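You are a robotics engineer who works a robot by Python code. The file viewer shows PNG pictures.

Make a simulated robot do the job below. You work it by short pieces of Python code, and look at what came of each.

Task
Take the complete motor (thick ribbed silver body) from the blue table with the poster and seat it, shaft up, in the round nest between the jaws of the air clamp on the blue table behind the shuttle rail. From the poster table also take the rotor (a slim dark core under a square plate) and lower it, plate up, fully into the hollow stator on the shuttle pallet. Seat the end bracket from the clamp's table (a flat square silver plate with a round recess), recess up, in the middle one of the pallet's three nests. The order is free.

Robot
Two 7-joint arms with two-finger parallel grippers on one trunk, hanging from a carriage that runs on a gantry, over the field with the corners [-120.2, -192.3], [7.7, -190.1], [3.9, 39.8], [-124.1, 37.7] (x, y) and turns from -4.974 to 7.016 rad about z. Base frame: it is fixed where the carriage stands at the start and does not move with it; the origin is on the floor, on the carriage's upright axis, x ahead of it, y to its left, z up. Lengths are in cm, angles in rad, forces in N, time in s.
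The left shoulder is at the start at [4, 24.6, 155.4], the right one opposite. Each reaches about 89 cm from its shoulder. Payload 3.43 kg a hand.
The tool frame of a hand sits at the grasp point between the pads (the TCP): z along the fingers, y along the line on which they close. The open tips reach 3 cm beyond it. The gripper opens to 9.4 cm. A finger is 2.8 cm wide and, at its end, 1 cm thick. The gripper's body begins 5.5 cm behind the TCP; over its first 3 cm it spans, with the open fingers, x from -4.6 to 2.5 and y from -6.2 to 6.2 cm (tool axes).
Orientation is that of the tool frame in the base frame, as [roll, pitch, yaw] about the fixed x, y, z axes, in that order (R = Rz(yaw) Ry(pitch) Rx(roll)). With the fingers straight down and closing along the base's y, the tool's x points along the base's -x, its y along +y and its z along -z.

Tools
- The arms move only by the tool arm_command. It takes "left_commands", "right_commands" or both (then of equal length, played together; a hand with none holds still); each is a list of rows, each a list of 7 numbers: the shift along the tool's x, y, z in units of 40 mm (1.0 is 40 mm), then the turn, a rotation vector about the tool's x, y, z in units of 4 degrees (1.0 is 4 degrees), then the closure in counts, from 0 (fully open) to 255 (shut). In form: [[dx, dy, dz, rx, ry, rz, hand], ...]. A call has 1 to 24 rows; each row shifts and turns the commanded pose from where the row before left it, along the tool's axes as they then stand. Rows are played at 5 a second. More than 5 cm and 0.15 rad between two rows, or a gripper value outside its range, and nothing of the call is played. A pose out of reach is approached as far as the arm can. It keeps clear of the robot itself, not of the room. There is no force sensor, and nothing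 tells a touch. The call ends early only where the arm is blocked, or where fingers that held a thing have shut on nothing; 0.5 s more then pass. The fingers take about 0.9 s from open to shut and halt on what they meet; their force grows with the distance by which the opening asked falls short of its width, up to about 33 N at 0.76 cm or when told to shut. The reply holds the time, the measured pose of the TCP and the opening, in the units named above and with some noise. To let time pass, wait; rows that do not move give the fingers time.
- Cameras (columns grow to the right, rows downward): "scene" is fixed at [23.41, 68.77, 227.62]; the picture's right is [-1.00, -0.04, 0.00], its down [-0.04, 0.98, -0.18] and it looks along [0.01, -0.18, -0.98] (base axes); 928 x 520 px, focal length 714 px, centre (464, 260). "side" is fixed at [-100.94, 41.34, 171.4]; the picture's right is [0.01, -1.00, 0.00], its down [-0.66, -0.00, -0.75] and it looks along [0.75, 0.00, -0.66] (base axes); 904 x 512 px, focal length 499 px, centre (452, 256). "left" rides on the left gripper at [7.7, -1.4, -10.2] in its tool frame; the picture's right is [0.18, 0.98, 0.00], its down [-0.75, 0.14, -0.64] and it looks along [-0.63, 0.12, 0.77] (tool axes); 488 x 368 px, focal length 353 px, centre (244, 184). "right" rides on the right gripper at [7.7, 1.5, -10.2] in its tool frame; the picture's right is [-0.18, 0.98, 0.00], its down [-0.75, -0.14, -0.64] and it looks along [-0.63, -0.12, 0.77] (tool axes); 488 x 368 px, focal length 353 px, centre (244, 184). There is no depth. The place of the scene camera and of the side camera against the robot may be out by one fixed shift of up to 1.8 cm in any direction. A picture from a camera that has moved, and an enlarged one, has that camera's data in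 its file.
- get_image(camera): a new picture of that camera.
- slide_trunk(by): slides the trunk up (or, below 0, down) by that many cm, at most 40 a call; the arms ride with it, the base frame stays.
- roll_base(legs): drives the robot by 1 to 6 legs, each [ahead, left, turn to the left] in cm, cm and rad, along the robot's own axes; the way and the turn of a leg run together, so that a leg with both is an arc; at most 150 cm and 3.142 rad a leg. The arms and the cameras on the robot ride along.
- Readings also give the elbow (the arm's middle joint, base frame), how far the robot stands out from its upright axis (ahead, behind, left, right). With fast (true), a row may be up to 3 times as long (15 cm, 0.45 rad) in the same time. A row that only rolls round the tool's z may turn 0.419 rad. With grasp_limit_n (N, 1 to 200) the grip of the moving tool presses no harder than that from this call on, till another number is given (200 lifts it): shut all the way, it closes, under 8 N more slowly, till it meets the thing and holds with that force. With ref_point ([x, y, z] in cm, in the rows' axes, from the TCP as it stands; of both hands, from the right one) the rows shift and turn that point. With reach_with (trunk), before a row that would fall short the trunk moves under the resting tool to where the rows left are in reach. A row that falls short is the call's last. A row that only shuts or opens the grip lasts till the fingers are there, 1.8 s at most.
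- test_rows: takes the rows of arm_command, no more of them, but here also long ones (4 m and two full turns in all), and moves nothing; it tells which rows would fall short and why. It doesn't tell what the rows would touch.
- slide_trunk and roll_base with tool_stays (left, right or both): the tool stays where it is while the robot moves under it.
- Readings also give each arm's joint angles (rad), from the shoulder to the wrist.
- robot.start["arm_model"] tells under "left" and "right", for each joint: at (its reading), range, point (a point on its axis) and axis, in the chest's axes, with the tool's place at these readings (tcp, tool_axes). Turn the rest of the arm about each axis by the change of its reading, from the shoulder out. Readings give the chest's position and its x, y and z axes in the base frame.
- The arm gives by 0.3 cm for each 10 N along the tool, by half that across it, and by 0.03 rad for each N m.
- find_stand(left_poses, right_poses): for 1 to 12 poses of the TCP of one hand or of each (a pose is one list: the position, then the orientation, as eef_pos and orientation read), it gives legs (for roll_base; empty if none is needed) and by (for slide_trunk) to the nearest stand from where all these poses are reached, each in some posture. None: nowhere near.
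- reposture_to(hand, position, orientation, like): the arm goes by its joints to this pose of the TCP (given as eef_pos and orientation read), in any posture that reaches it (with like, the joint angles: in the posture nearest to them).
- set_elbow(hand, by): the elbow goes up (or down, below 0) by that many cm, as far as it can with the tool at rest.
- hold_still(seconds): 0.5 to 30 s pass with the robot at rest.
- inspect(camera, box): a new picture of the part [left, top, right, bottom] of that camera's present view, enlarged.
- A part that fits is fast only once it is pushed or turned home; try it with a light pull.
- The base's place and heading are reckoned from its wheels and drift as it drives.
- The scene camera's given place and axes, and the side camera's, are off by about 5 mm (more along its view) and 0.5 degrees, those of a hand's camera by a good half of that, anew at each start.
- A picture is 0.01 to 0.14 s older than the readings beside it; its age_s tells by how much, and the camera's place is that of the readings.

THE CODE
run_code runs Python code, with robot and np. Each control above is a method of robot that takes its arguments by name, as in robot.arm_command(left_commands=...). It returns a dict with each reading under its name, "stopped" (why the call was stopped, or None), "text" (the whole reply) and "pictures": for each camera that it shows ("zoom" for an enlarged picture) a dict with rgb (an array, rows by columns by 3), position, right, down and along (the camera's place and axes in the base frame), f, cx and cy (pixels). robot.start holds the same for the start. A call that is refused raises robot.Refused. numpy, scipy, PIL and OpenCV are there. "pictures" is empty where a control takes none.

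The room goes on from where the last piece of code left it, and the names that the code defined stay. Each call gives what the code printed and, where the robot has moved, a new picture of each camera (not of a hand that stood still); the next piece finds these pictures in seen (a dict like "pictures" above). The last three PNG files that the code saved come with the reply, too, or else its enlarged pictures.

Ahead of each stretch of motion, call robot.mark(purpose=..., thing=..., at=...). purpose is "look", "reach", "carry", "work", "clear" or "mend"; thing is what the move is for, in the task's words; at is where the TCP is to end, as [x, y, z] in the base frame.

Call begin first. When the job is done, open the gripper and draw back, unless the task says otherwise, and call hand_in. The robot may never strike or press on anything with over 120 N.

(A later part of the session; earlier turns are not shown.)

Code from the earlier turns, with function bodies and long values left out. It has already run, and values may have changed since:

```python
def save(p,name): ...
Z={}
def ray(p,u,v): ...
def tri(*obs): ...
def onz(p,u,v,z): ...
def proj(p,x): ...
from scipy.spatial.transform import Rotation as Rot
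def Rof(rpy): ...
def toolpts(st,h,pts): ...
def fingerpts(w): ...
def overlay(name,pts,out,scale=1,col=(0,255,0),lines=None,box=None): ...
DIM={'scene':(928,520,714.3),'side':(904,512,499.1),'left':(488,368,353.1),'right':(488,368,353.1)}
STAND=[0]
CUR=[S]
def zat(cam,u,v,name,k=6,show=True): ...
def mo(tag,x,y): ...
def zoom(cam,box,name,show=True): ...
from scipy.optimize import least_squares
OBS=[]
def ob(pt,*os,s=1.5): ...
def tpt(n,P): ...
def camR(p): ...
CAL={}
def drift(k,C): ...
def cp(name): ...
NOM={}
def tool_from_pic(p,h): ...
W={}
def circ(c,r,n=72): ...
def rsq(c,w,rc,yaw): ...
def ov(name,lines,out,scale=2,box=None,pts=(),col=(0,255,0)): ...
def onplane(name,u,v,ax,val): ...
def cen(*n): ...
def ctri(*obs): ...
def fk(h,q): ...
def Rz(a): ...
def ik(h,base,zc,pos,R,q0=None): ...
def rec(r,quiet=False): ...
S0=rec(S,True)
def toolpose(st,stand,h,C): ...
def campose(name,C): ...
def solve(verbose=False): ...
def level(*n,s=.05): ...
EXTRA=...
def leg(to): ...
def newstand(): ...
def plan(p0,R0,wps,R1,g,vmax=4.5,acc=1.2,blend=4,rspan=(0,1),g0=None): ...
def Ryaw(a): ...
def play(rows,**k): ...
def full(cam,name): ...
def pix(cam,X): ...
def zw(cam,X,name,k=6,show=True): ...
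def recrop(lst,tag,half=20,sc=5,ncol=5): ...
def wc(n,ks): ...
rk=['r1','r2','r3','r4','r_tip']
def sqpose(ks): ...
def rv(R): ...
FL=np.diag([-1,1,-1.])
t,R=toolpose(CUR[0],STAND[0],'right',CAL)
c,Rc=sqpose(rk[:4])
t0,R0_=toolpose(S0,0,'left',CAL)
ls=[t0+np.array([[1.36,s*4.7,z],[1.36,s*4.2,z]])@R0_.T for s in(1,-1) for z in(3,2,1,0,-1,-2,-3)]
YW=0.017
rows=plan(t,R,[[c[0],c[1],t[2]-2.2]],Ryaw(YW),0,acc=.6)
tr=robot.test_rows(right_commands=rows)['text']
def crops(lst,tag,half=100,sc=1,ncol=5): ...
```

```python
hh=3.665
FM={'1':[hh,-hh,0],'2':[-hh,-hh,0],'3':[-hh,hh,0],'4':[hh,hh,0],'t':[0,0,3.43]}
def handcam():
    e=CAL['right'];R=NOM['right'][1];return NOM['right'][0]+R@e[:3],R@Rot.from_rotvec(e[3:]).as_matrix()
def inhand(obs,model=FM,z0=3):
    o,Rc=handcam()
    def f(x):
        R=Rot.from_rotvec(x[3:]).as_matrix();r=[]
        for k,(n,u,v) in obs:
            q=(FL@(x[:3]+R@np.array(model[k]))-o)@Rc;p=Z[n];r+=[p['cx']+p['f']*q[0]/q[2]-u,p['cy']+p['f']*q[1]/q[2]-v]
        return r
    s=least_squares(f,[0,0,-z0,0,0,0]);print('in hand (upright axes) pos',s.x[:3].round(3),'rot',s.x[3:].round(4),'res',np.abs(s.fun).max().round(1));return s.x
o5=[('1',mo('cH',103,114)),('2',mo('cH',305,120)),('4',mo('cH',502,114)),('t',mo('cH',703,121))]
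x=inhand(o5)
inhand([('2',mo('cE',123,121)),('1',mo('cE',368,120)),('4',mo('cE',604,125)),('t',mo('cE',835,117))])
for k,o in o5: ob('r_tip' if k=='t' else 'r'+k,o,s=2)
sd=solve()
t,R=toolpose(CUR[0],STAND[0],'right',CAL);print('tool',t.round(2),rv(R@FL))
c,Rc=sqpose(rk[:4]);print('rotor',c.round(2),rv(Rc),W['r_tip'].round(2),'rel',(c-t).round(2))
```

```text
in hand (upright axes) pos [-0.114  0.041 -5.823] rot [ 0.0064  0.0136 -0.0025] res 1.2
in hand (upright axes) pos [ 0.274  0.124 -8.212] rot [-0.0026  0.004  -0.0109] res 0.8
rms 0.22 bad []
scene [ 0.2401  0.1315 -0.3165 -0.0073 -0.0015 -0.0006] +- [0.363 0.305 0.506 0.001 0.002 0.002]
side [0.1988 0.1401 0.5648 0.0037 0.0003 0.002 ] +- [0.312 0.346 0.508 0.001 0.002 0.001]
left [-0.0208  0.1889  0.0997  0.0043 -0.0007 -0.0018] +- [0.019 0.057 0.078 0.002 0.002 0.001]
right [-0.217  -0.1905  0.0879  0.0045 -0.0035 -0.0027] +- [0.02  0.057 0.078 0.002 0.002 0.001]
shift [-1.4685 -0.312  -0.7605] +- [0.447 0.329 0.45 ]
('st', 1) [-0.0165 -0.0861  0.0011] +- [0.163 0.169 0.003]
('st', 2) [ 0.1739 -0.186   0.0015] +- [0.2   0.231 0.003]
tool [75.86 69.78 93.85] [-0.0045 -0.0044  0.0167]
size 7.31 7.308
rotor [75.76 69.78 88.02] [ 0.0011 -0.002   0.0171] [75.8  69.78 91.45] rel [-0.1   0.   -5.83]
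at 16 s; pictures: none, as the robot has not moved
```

```python
st=rec(robot.slide_trunk(by=-5.0))
def fcrops(tag,x,keys=('1','2','3','4','t'),model=FM):
    o,Rc=handcam();R=Rot.from_rotvec(x[3:]).as_matrix();L=[]
    for k in keys:
        q=(FL@(x[:3]+R@np.array(model[k]))-o)@Rc;L.append(('right',244+353.1*q[0]/q[2],184+353.1*q[1]/q[2]))
    crops(L,tag)
fcrops('cI',np.array([-.08,.02,-.83,.005,.005,0]))
```

```text
{'stopped': None, 'time_s': 17.5, 'left_eef_pos': [-27.21, 74.0, 98.32], 'right_eef_pos': [75.7, 69.92, 88.92], 'right_orientation': [-3.136, 0.005, -3.125], 'right_width': 9.4, 'right_joint angles': [0.579, 0.422, 0.592, 0.597, 0.103, -1.295, 0.494], 'right_elbow': [47.46, 51.2, 120.28], 'robot x, y, heading': [3.16, 39.3, 1.323], 'chest position': [3.03, 38.9, 144.43], 'id': 6, 'right_camtcp': array([75.58102546, 69.88760924, 88.92176163])}
at 17 s; pictures: scene, right, left, side, cI.png
```

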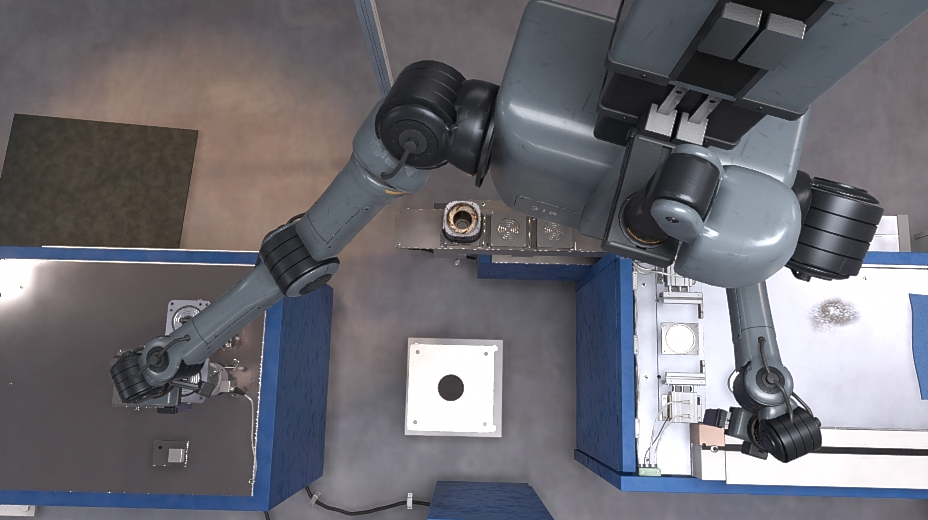

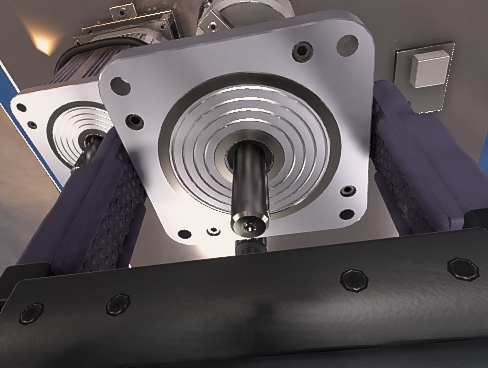

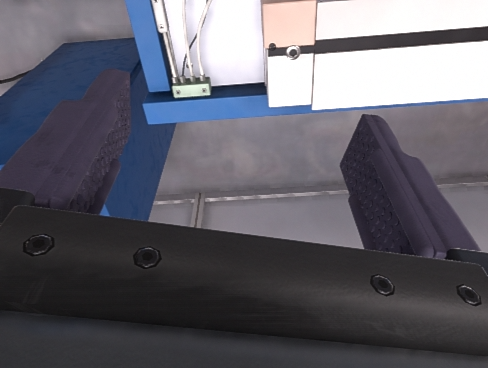

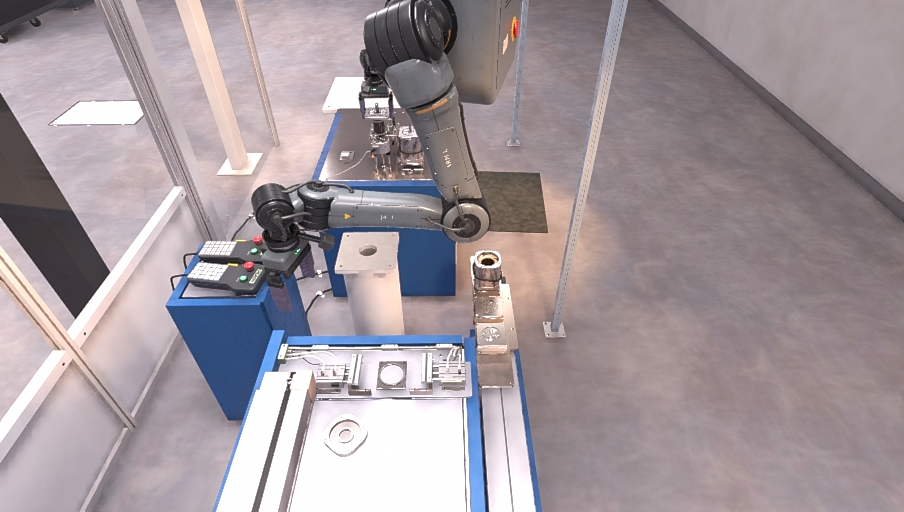

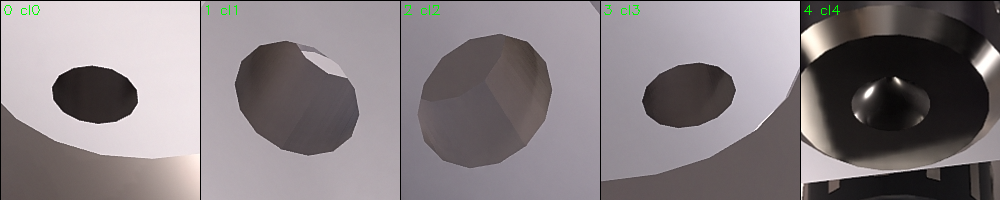

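```python
o6=[('1',mo('cI',95,95)),('2',mo('cI',297,98)),('3',mo('cI',485,101)),('4',mo('cI',689,95)),('t',mo('cI',891,104))]
x6=inhand(o6)
for k,o in o6: ob('r_tip' if k=='t' else 'r'+k,o,s=2)
st=play([[0,0,0,0,0,0,255]])
if 8.5<st['right_width']<9.15:
    robot.mark(purpose='carry',thing='rotor',at=[23.9,29.5,61.7])
    p,R=st['tool']['right']
    st=play(plan(p,R,[p+[0,0,4.5]],R,255,acc=.5))
    fcrops('cJ',x6);zw('side',[75.7,69.7,87],'d8')
```

```text
in hand (upright axes) pos [-0.068 -0.034 -0.881] rot [ 0.0053  0.0111 -0.0006] res 5.3
{'stopped': None, 'time_s': 18.6, 'left_eef_pos': [-27.21, 73.99, 98.3], 'right_eef_pos': [75.72, 69.9, 88.9], 'right_orientation': [-3.136, 0.012, -3.126], 'right_width': 8.97, 'right_joint angles': [0.576, 0.421, 0.592, 0.602, 0.105, -1.293, 0.494], 'right_elbow': [47.38, 50.87, 120.21], "right joints allow a turn about the tool's z of": [3.142, -4.189], 'robot x, y, heading': [3.16, 39.3, 1.323], 'chest position': [3.02, 38.89, 144.42], 'id': 7, 'right_camtcp': array([75.58191154, 69.8818733 , 88.97526361])}
{'stopped': None, 'time_s': 20.7, 'left_eef_pos': [-27.31, 73.88, 98.32], 'right_eef_pos': [75.69, 69.88, 93.37], 'right_orientation': [-3.136, 0.008, -3.125], 'right_width': 8.97, 'right_joint angles': [0.518, 0.389, 0.597, 0.836, 0.127, -1.468, 0.48], 'right_elbow': [46.17, 49.97, 119.12], "right joints allow a turn about the tool's z of": [3.491, -4.712], 'robot x, y, heading': [3.15, 39.3, 1.323], 'chest position': [3.05, 38.75, 144.46], 'id': 8, 'right_camtcp': array([75.6216464 , 69.89368032, 93.38412024])}
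at 21 s; pictures: scene, right, side, cJ.png, d8.png
```

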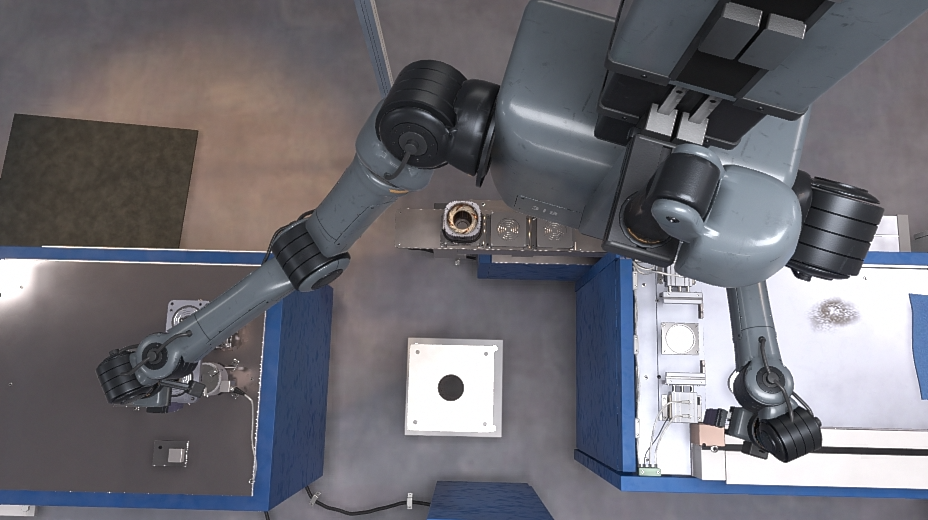

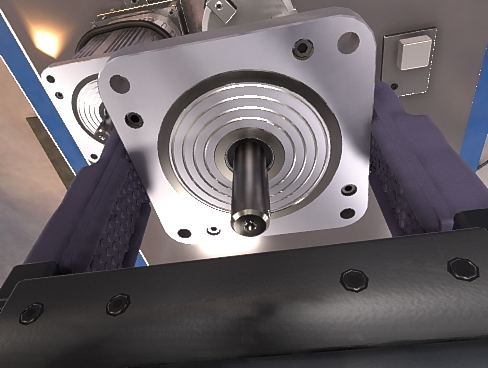

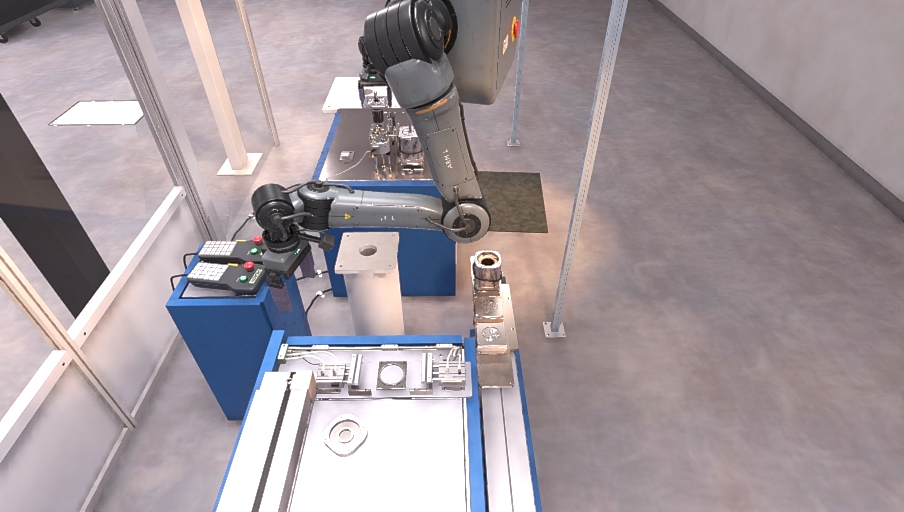

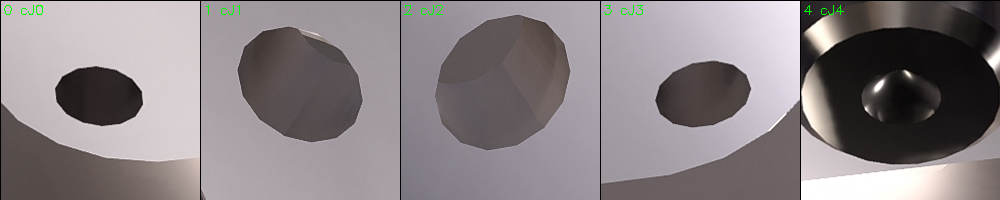

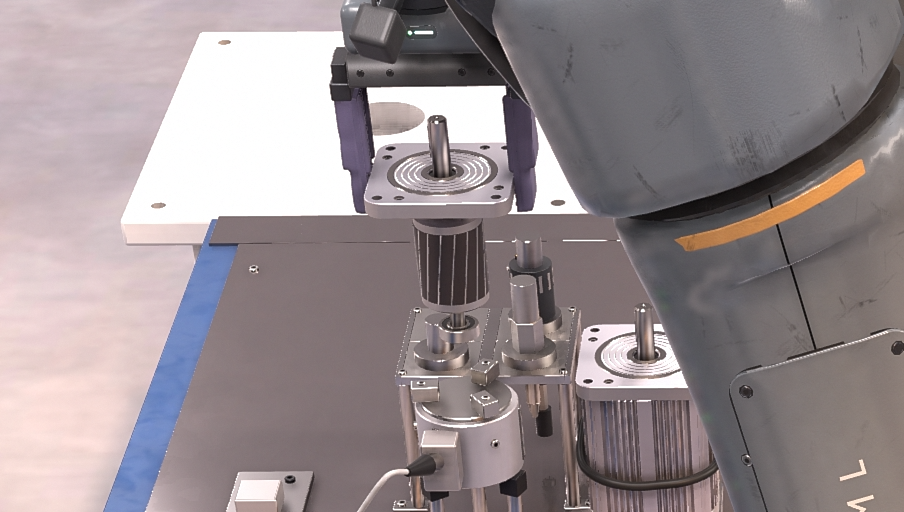

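```python
sd=solve()
c,Rc=sqpose(rk[:4]);print('rotor',c.round(2),rv(Rc),W['r_tip'].round(2))
hh=(np.linalg.norm(W['r1']-W['r3'])+np.linalg.norm(W['r2']-W['r4']))/4/2**.5
FM={'1':[hh,-hh,0],'2':[-hh,-hh,0],'3':[-hh,hh,0],'4':[hh,hh,0],'t':[0,0,W['r_tip'][2]-c[2]]};print(FM)
x6=inhand(o6,FM)
o8=[('1',mo('cJ',99,96)),('2',mo('cJ',300,85)),('3',mo('cJ',503,83)),('4',mo('cJ',703,94)),('t',mo('cJ',901,98))]
x8=inhand(o8,FM)
t,R=toolpose(CUR[0],STAND[0],'right',CAL);print('tool',t.round(2),rv(R@FL))
def held(x):
    t,R=toolpose(CUR[0],STAND[0],'right',CAL);return t+R@FL@x[:3],R@FL@Rot.from_rotvec(x[3:]).as_matrix()
pc,Rp=held(x8);print(pc,rv(Rp))
def rotor_lines(pc,Rp): return [pc+L@Rp.T for L in [rsq([0,0,0],8.96,.9,0),circ([0,0,-8.3],2.2),circ([0,0,-10.1],1.3),circ([0,0,-10.9],1.3)]]
ov('d8',rotor_lines(pc,Rp),'o1.png',4,[350,110,550,360])
ST=cen('st1','st2','st3','st4');print('stator',ST)
Rt=Rz(YW)@Rot.from_rotvec(x8[3:]).inv().as_matrix()@FL
rows=plan(t,R,[t+[-11,-6,0],[ST[0]+2,ST[1]+1.5,78],[ST[0]-x8[0],ST[1]-x8[1],73.5]],Rt,255,vmax=4.2,acc=.8,blend=6)
print(len(rows),robot.test_rows(right_commands=rows)['text'])
print(robot.test_rows(right_commands=plan(t,R,[[ST[0],ST[1],76],[ST[0],ST[1],61]],Rt,255,vmax=6,acc=3))['text'])
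```

```text
rms 0.22 bad []
scene [ 0.2452  0.1248 -0.302  -0.0074 -0.0015 -0.0006] +- [0.364 0.304 0.504 0.001 0.002 0.002]
side [0.1925 0.1355 0.5794 0.0037 0.0003 0.0021] +- [0.311 0.345 0.504 0.001 0.002 0.001]
left [-0.0205  0.1879  0.1048  0.0043 -0.0007 -0.0017] +- [0.019 0.057 0.077 0.002 0.002 0.001]
right [-0.2175 -0.191   0.0935  0.0045 -0.0035 -0.0027] +- [0.02  0.057 0.077 0.002 0.002 0.001]
shift [-1.4574 -0.3196 -0.7662] +- [0.445 0.328 0.447]
('st', 1) [-0.0143 -0.0908  0.0011] +- [0.163 0.168 0.003]
('st', 2) [ 0.1906 -0.1957  0.0014] +- [0.191 0.22  0.003]
size 7.315 7.308
rotor [75.75 69.77 88.02] [ 0.0004 -0.0003  0.0169] [75.78 69.77 91.49]
{'1': [np.float64(3.6555584603252336), np.float64(-3.6555584603252336), 0], '2': [np.float64(-3.6555584603252336), np.float64(-3.6555584603252336), 0], '3': [np.float64(-3.6555584603252336), np.float64(3.6555584603252336), 0], '4': [np.float64(3.6555584603252336), np.float64(3.6555584603252336), 0], 't': [0, 0, np.float64(3.4709347787655105)]}
in hand (upright axes) pos [-0.079 -0.033 -0.879] rot [ 0.0042  0.007  -0.0009] res 2.3
in hand (upright axes) pos [-0.162 -0.011 -0.846] rot [ 0.005   0.0073 -0.0009] res 2.2
tool [75.8  69.79 93.38] [-0.0049 -0.0065  0.0173]
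[75.64653125 69.7758257  92.529844  ] [-0.      0.0008  0.0165]
stator [23.92697973 29.46229425 59.84697449]
22 every row is in reach
every row is in reach
at 21 s; pictures: scene, side, o1.png
```

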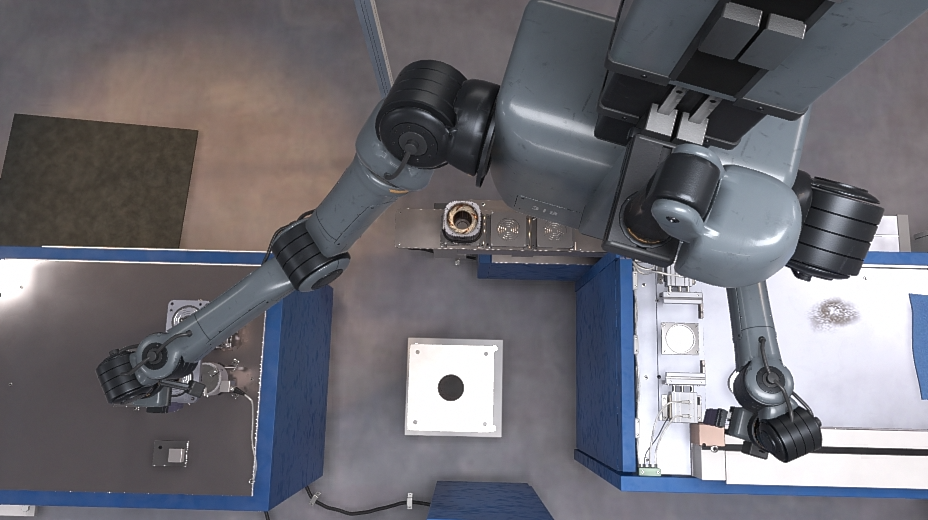

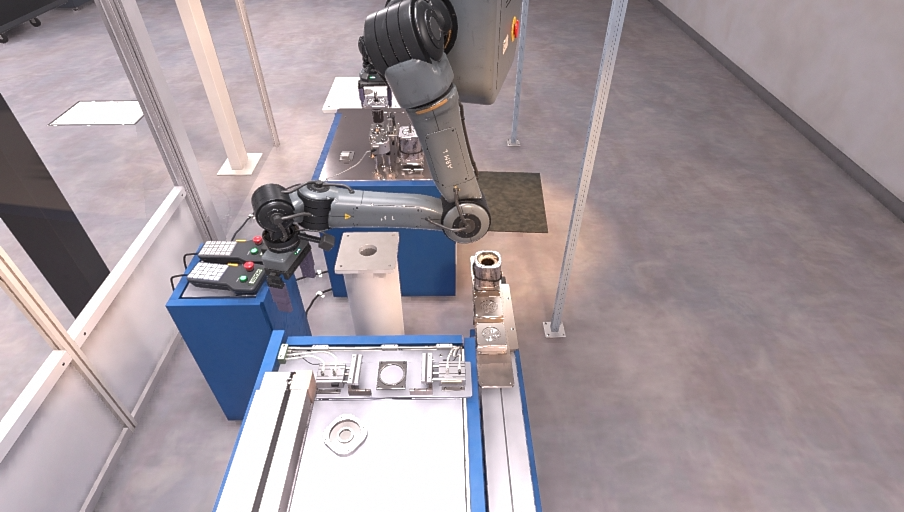

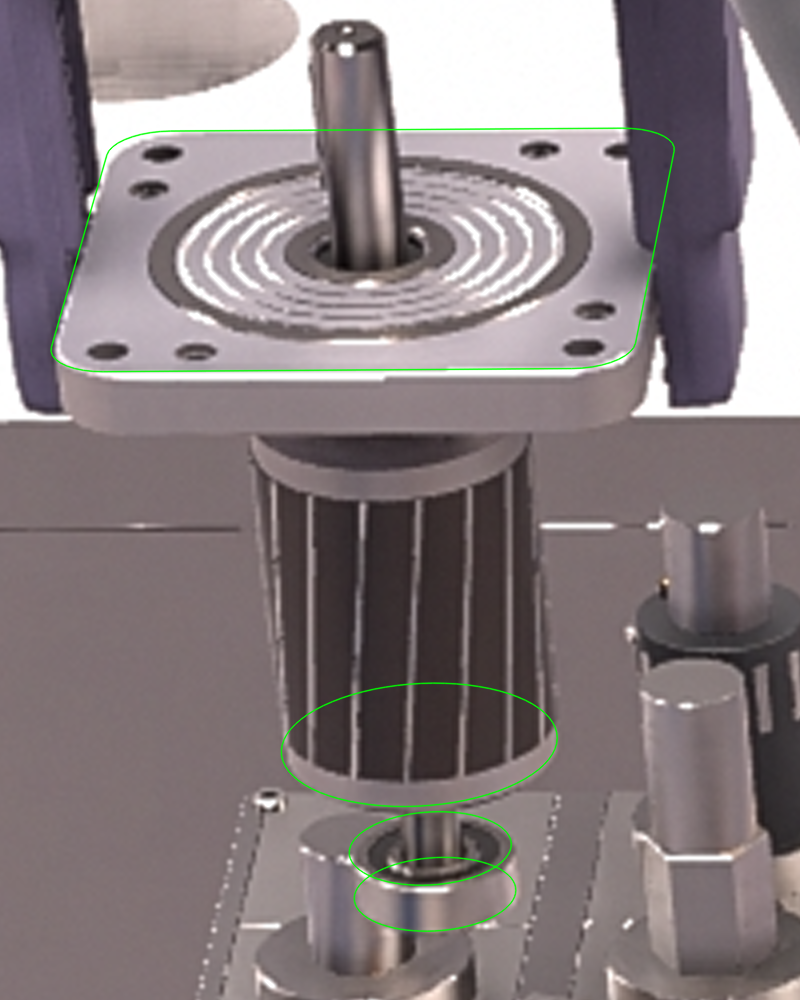

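```python
st=play(rows)
fcrops('cK',x6);zw('side',[23.9,29.5,65],'d9',show=False);zw('scene',[23.9,29.5,68],'s9',show=False)
pc,Rp=held(x8);print(pc,rv(Rp))
ov('d9',rotor_lines(pc,Rp),'o1.png',2,[250,0,650,512]);ov('s9',rotor_lines(pc,Rp)[:1],'o2.png',2,[240,60,700,480])
```

```text
{'stopped': None, 'time_s': 26.4, 'left_eef_pos': [-27.28, 73.91, 98.32], 'right_eef_pos': [24.06, 29.91, 73.81], 'right_orientation': [-3.138, 0.008, -3.127], 'right_width': 8.97, 'right_joint angles': [-1.002, -0.106, 0.026, 1.646, 0.054, -0.641, 1.169], 'right_elbow': [18.09, 11.54, 123.56], "right joints allow a turn about the tool's z of": [0.175, -6.283], 'robot x, y, heading': [3.15, 39.3, 1.323], 'chest position': [3.06, 38.79, 144.46], 'id': 9, 'right_camtcp': array([23.81711987, 29.76738502, 73.75177987])}
[23.98694878 29.65628028 72.93345013] [ 0.0017 -0.0004  0.0154]
at 26 s; pictures: scene, right, side, cK.png, o1.png, o2.png
```

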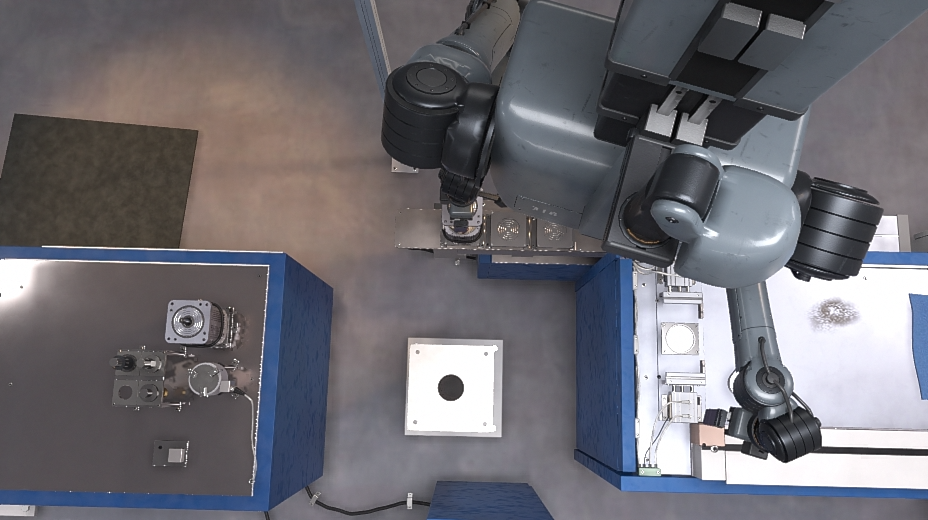

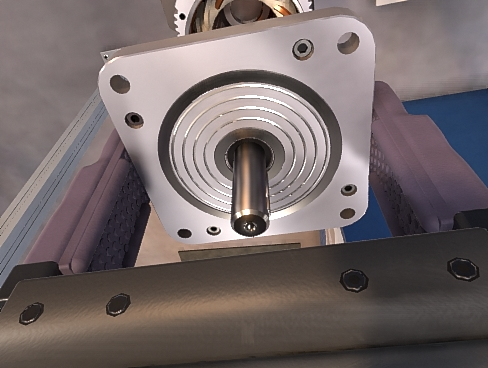

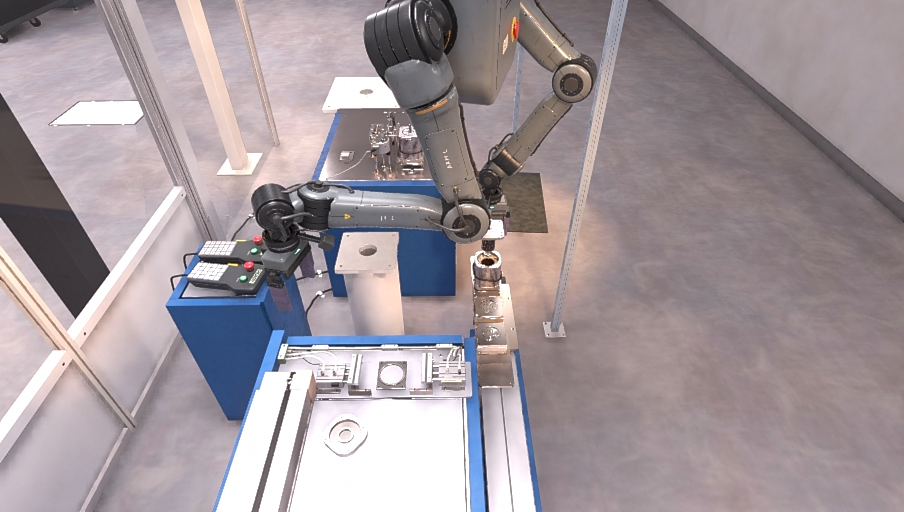

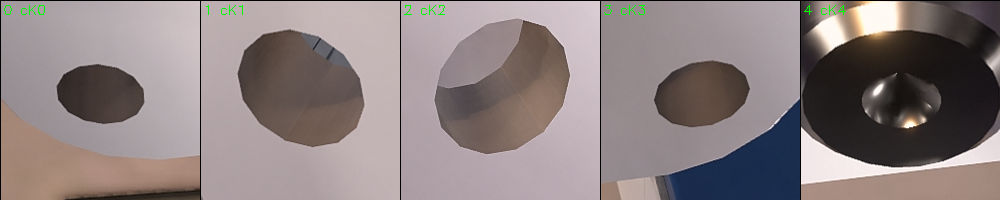

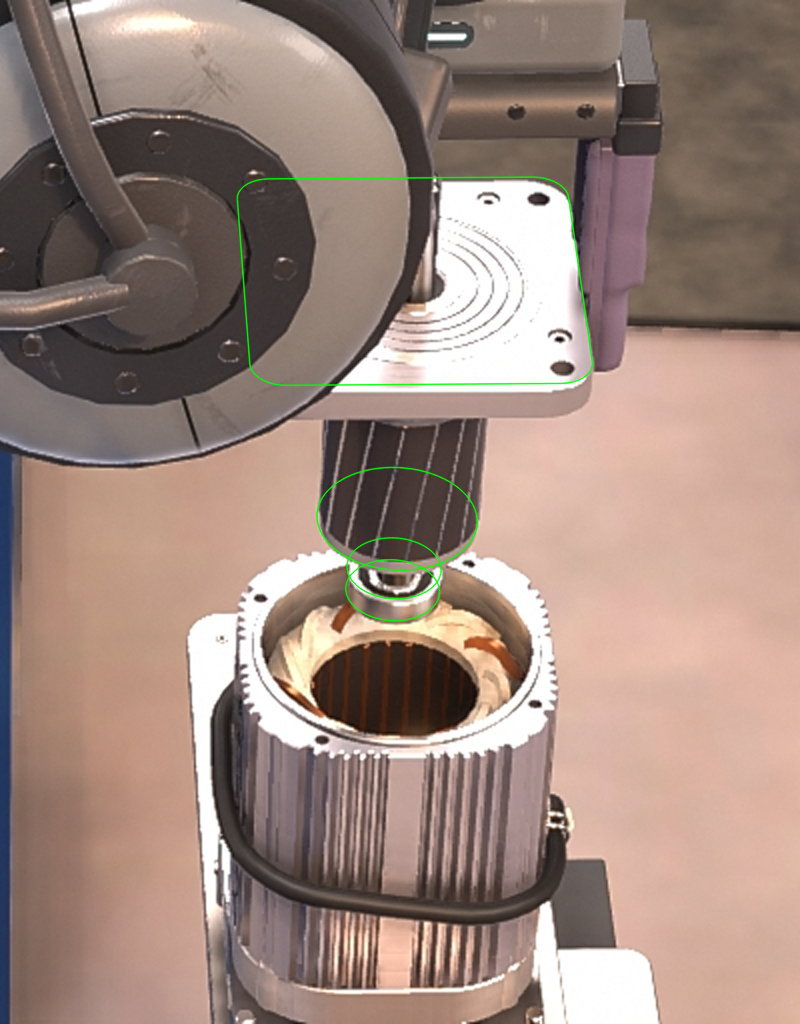

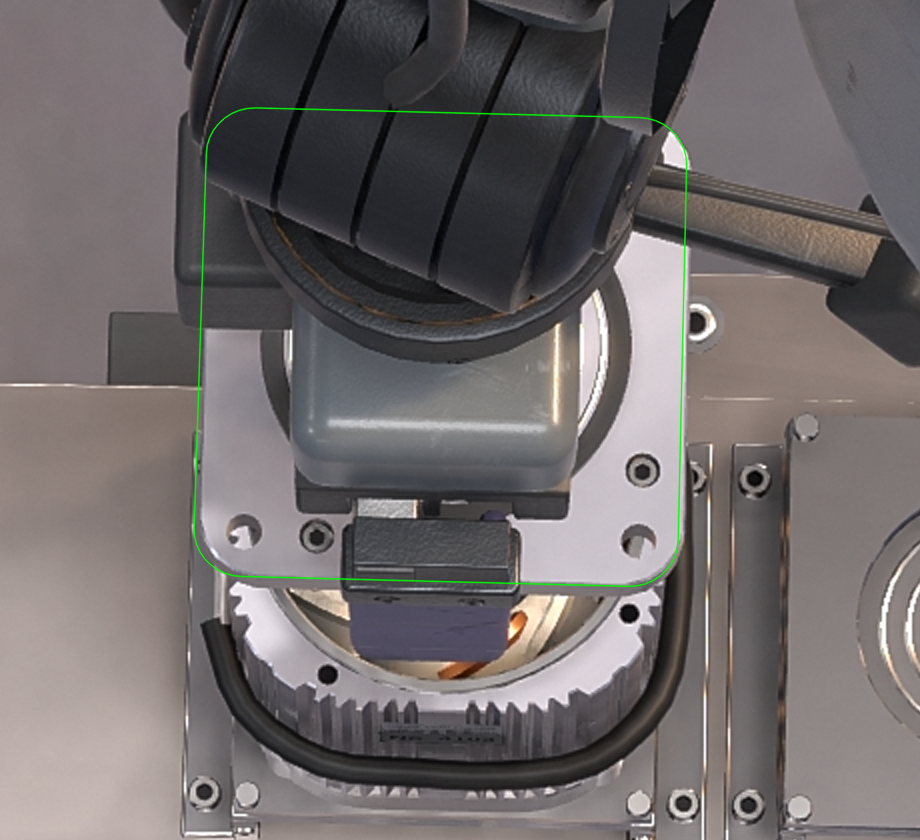

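```python
hp=lambda k:pc+Rp@np.array(FM[k])
recrop(wc('s9',[hp('3'),hp('4'),'st2','st3'])+[('d9',250+516/2,112/2)]+wc('d9',[hp('1'),hp('2'),'st1','st2','st3','st4'])+wc('s_stator',['st1','st2','st3','st4'])+[('d9',250+587/2,112/2)],'cL')
print([pix('right',W[k]) for k in['st3','st4','pal_s1']])
crops([('right',*pix('right',W[k])) for k in['st3','st4','pal_s1']],'cM')
zoom('right',[165,0,325,60],'r9')
```

```text
[array([304.35368558,  64.41924513]), array([223.75025331,  97.69292248]), array([234.78465042, 140.52603074])]
at 26 s; pictures: cL.png, cM.png, r9.png
```

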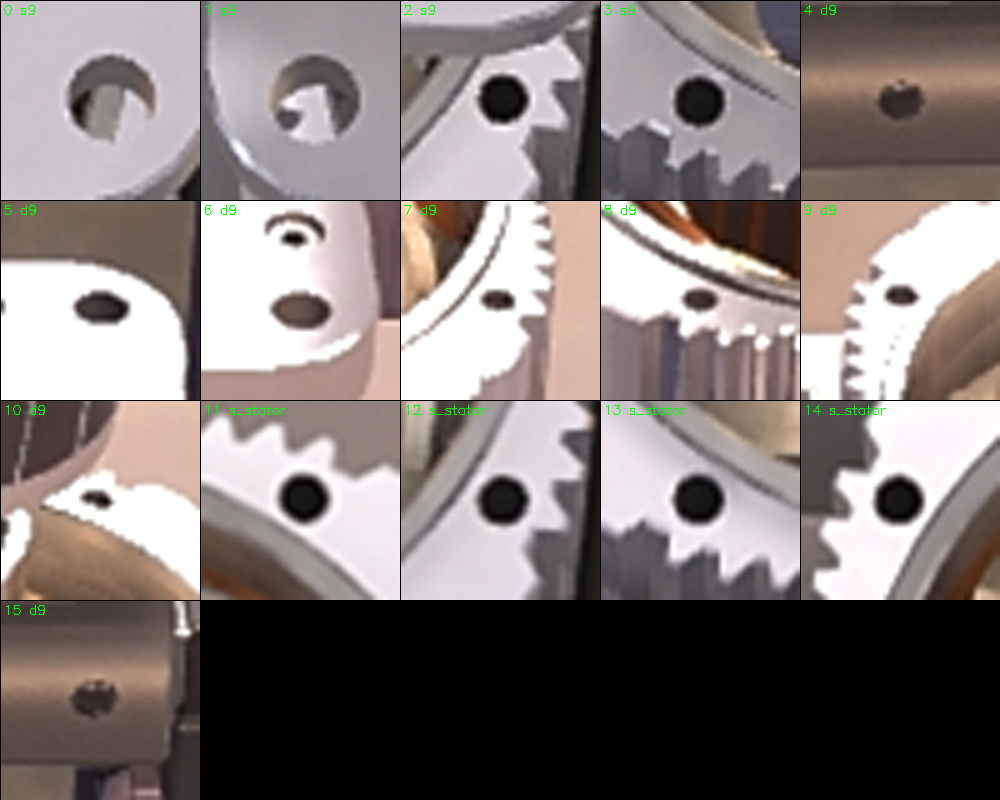

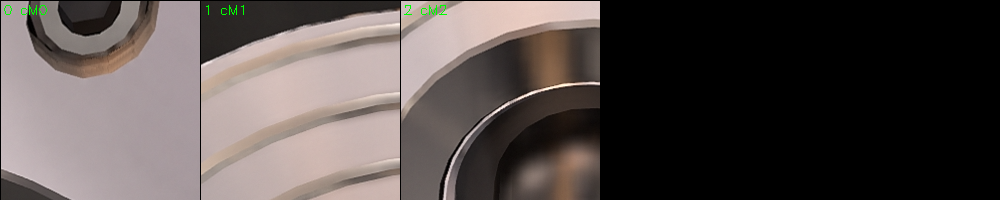

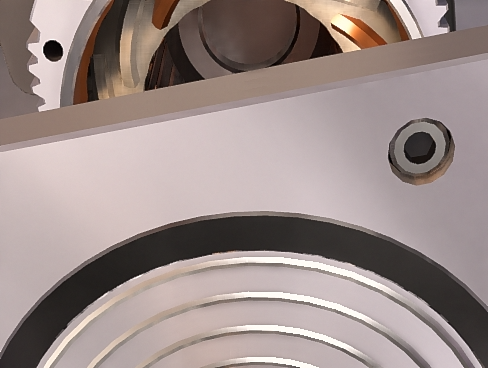

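```python
sk=['st1','st2','st3','st4']
OBS[:]=[o for o in OBS if o[0] not in sk]
for k,a,b in zip(sk,[(498,300),(700,299),(901,295),(96,499)],[(304,499),(503,501),(698,499),(898,500)]): ob(k,mo('cL',*a),mo('cL',*b),s=.6)
ob('st1',('r9',53,50.5),s=1.2)
o9=[('1',mo('cK',101,94)),('2',mo('cK',301,88)),('3',mo('cK',502,86)),('4',mo('cK',702,94)),('t',mo('cK',901,100))]
x9=inhand(o9,FM)
for k,o in o9: ob('h9_'+k,o,s=2)
ob('h9_3',mo('cL',112,100),s=.6);ob('h9_4',mo('cL',316,100),s=.6);ob('h9_1',mo('cL',101,308),s=.6);ob('h9_2',mo('cL',301,311),s=.6)
ob(('right','s2',-1),mo('cL',901,100),s=.7);ob(('right','s1',-1),mo('cL',95,698),s=.7)
def rigidfit(X,Mm):
    X=np.array(X);Mm=np.array(Mm,float);R=Rot.align_vectors(X-X.mean(0),Mm-Mm.mean(0))[0].as_matrix();return X.mean(0)-R@Mm.mean(0),R
def rigid(pre,model,s=.01):
    ks=list(model);Mm=np.array([model[k] for k in ks],float)
    def f(C):
        X=np.array([C[('w',pre+k)] for k in ks]);t,R=rigidfit(X,Mm);return ((X-t-Mm@R.T)/s).ravel()
    return f
for k in FM: W['h9_'+k]=hp(k)
EXTRA.append(rigid('h9_',FM))
sd=solve()
pc,Rp=rigidfit([W['h9_'+k] for k in FM],list(FM.values()));ST=cen(*sk)
print('plate',pc.round(3),rv(Rp),'core bottom',(pc+Rp@[0,0,-8.35]).round(3),'stator',ST.round(3))
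a=np.mean([np.arctan2(*(W[k]-ST)[1::-1])%(np.pi/2) for k in sk]);print('stator hole angle',np.degrees(a))
print([onplane('s9',240+x/2,60+y/2,2,pc[2])-pc for x,y in[(643,470),(317,537)]])
ov('s_stator',[circ(ST,3.85),circ(ST-[0,0,1.6],2.28),circ(ST-[0,0,9.4],1.42)],'o1.png',4,[180,100,430,380])
```

```text
in hand (upright axes) pos [-0.156 -0.011 -0.857] rot [ 0.0053  0.0062 -0.0003] res 2.2
rms 0.23 bad []
scene [ 0.2571  0.1335 -0.204  -0.0072 -0.0009 -0.0006] +- [0.356 0.301 0.436 0.001 0.002 0.002]
side [0.1972 0.109  0.5948 0.0036 0.0004 0.002 ] +- [0.308 0.331 0.477 0.001 0.001 0.001]
left [-0.0206  0.1885  0.1151  0.0045 -0.0007 -0.0017] +- [0.019 0.057 0.069 0.002 0.001 0.001]
right [-0.2189 -0.1913  0.1035  0.0047 -0.0033 -0.003 ] +- [0.017 0.056 0.069 0.002 0.001 0.001]
shift [-1.3666 -0.3226 -0.8157] +- [0.403 0.326 0.435]
('st', 1) [-0.0397 -0.1081  0.0008] +- [0.157 0.148 0.003]
('st', 2) [ 0.1104 -0.217   0.001 ] +- [0.111 0.112 0.002]
plate [23.89  29.622 72.906] [ 0.0025 -0.0017  0.0163] core bottom [23.904 29.643 64.556] stator [23.913 29.467 59.911]
stator hole angle 59.03849660235538
[array([-3.7400298 ,  2.22796027,  0.00380036]), array([2.2399702 , 3.74796027, 0.00380036])]
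at 26 s; pictures: o1.png
```

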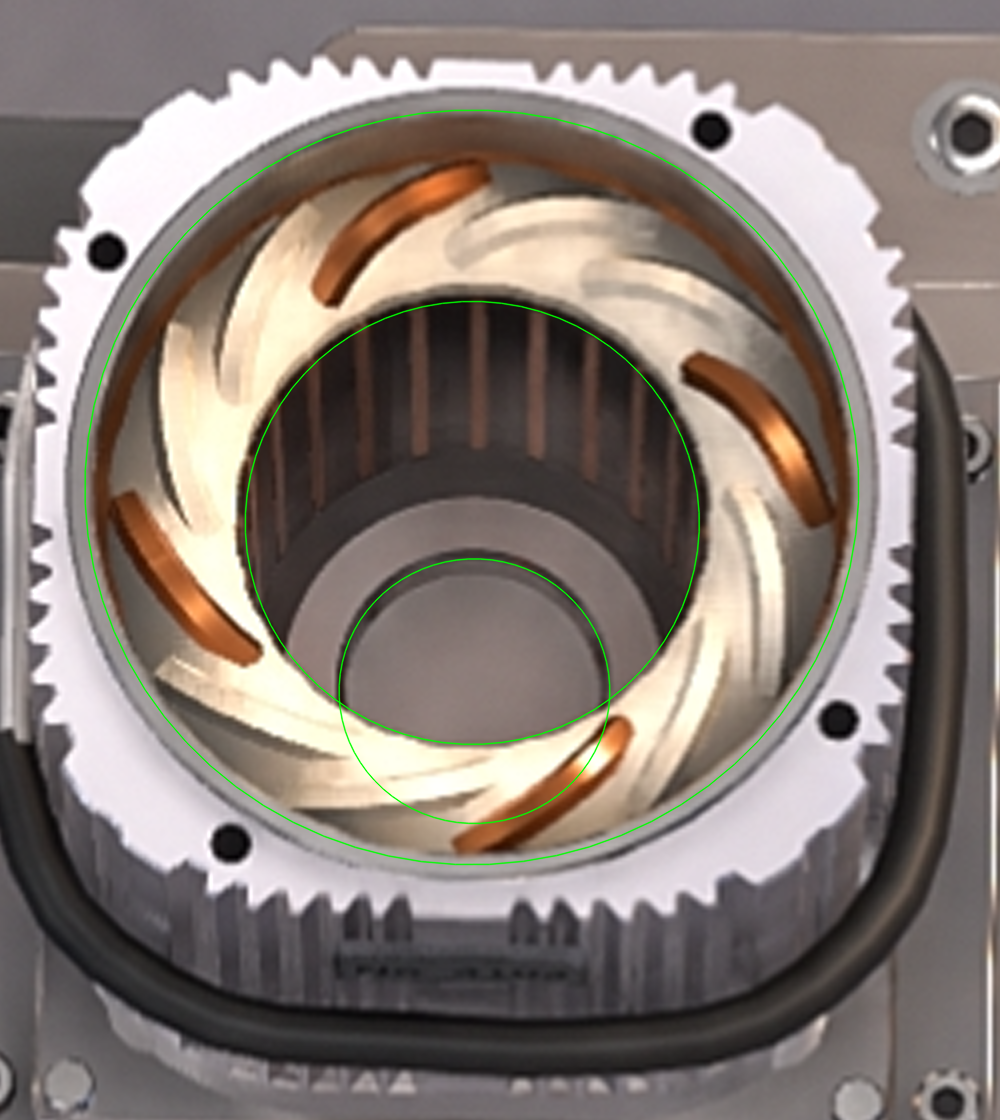

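```python
def shift(d,g,dr=(0,0,0),about=None,**k):
    t,R=toolpose(CUR[0],STAND[0],'right',CAL);D=Rot.from_rotvec(dr).as_matrix();a=t if about is None else np.array(about)
    k.setdefault('acc',.5)
    return play(plan(t,R,[a+D@(t-a)+np.array(d)],D@R,g,**k))
cb=pc+Rp@[0,0,-8.35]
st=shift([ST[0]-cb[0],ST[1]-cb[1],-4.5],255,dr=[-.002,.001,0],about=cb)
zw('side',[23.9,29.5,64],'d10',show=False);zw('scene',[23.9,29.5,66],'s10',show=False)
pc=np.array([ST[0],ST[1],pc[2]-4.5]);Rp=Rz(.0163)
recrop(wc('s10',[hp('3'),hp('4')])+wc('d10',[hp('1'),hp('2')]),'cN')
ov('d10',rotor_lines(pc,Rp)[:2],'o1.png',3,[330,80,580,400])
```

```text
{'stopped': None, 'time_s': 28.6, 'left_eef_pos': [-27.28, 73.9, 98.31], 'right_eef_pos': [23.96, 29.77, 69.12], 'right_orientation': [-3.136, 0.008, -3.125], 'right_width': 8.97, 'right_joint angles': [-0.878, -0.101, 0.044, 1.431, 0.047, -0.552, 1.175], 'right_elbow': [18.81, 14.33, 120.57], "right joints allow a turn about the tool's z of": [0.175, -6.283], 'robot x, y, heading': [3.15, 39.3, 1.323], 'chest position': [3.05, 38.78, 144.46], 'id': 10, 'right_camtcp': array([23.78602687, 29.57241608, 69.06529797])}
at 29 s; pictures: scene, right, side, cN.png, o1.png
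```

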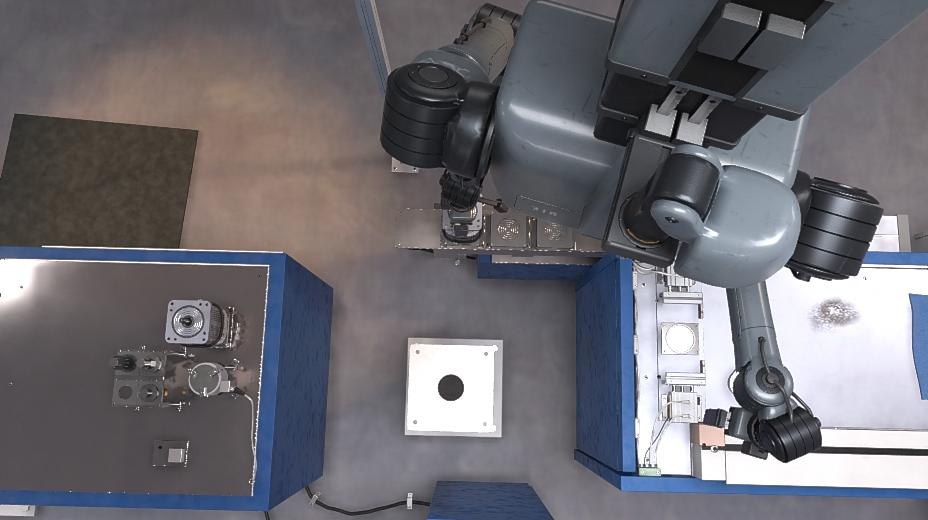

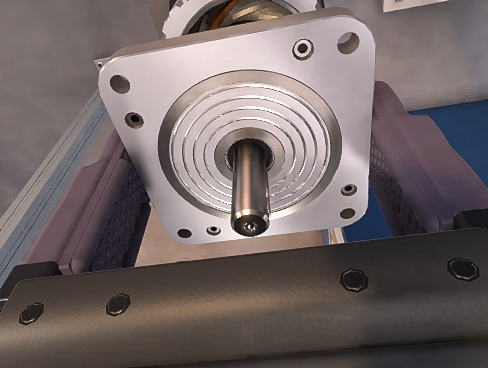

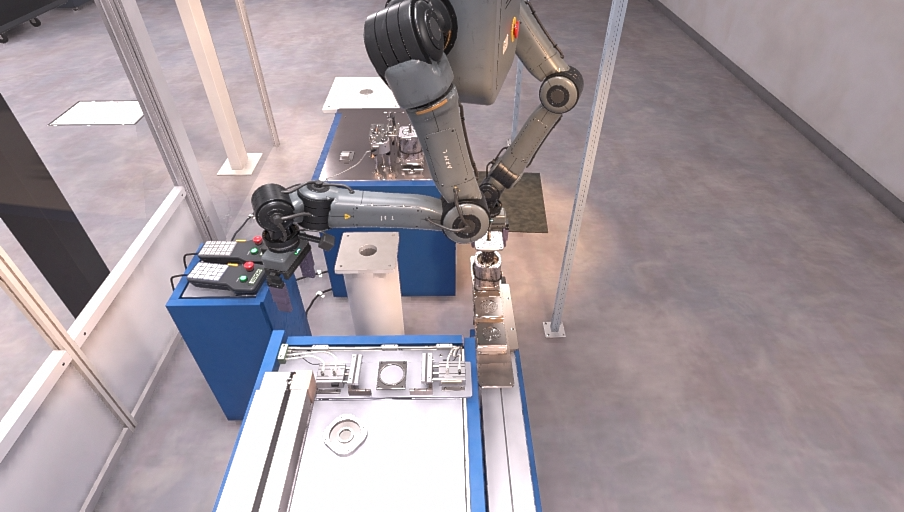

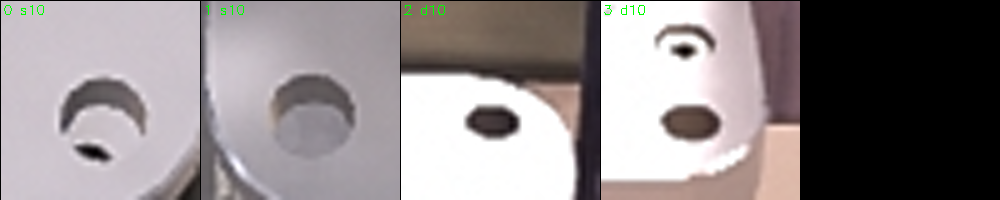

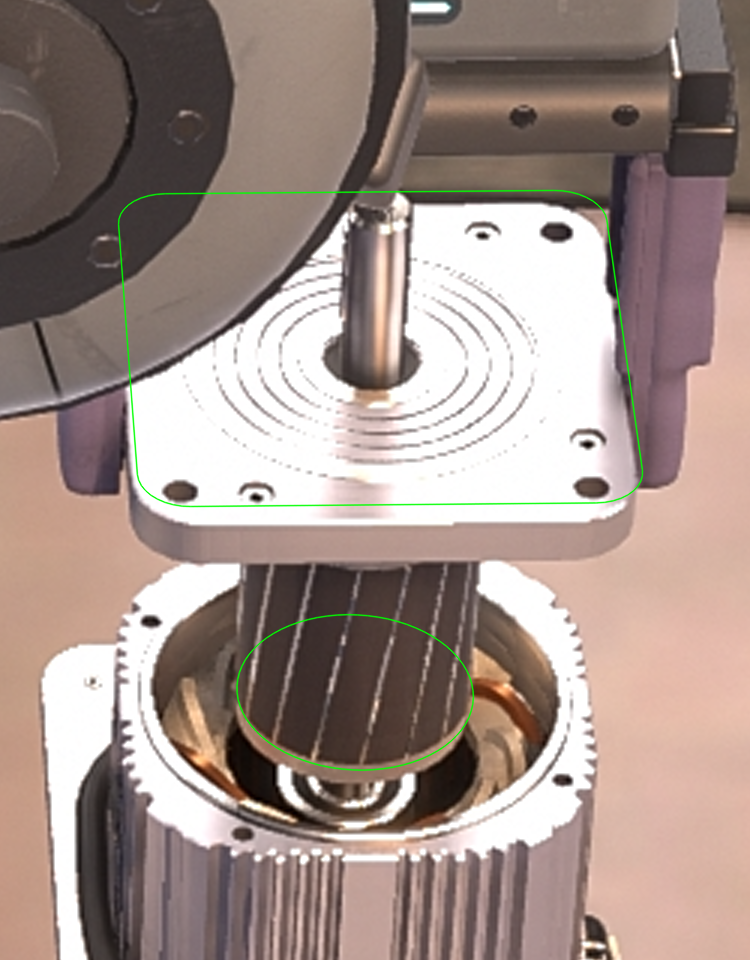

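```python
def inworld(obs,model,p0,R0,sr=.002):
    cs={o[0]:cp(o[0]) for _,o in obs}
    def f(x):
        R=Rot.from_rotvec(x[3:]).as_matrix()@R0
        return np.r_[np.concatenate([(proj(cs[n],x[:3]+R@np.array(model[k]))-[u,v])/.6 for k,(n,u,v) in obs]),x[3:]/sr]
    s=least_squares(f,np.r_[p0,0,0,0]);R=Rot.from_rotvec(s.x[3:]).as_matrix()@R0
    print('world',s.x[:3].round(3),rv(R),'res',np.abs(s.fun).max().round(1));return s.x[:3],R
pc,Rp=inworld([('3',mo('cN',104,121)),('4',mo('cN',312,116)),('1',mo('cN',493,121)),('2',mo('cN',692,122)),('3',('d10',330+180/3,80+490/3))],FM,*held(x9))
print(held(x9)[0],[(pc+Rp@[0,0,-z]-ST).round(3) for z in(0,8.35,10.9)])
```

```text
world [23.856 29.539 68.136] [ 0.0004 -0.0009  0.0165] res 0.5
[23.84409789 29.45830056 68.23502067] [array([-0.058,  0.072,  8.225]), array([-0.05 ,  0.075, -0.125]), array([-0.048,  0.076, -2.675])]
at 29 s; pictures: none, as the robot has not moved
```

```python
t,R=toolpose(CUR[0],STAND[0],'right',CAL)
d=np.array([.05,-.07,0])
st=play(plan(t,R,[t+d+[0,0,-.7],t+d+[0,0,-7.5]],R,255,vmax=.9,acc=.25,blend=.3))
zw('side',[23.9,29.5,60],'d11',show=False);zw('scene',[23.9,29.5,62],'s11',show=False)
pc=ST+[0,0,.95];Rp=Rz(.0163)
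recrop(wc('s11',[hp('3'),hp('4')])+wc('d11',[hp('1'),hp('2'),hp('3')]),'cO')
ov('d11',[],'o1.png',3,[300,80,610,440]);fcrops('cP',x6)
```

```text
{'stopped': None, 'time_s': 31.2, 'left_eef_pos': [-27.06, 73.94, 98.13], 'right_eef_pos': [23.85, 29.58, 61.97], 'right_orientation': [-3.136, 0.01, -3.125], 'right_width': 8.97, 'right_joint angles': [-0.654, -0.089, 0.068, 1.033, 0.042, -0.375, 1.183], 'right_elbow': [20.68, 19.8, 115.91], "right joints allow a turn about the tool's z of": [0.349, -6.283], 'robot x, y, heading': [3.15, 39.3, 1.323], 'chest position': [3.07, 38.87, 144.41], 'id': 11, 'right_camtcp': array([23.72479223, 29.5238074 , 61.97681248])}
at 31 s; pictures: scene, right, side, cO.png, o1.png, cP.png
```

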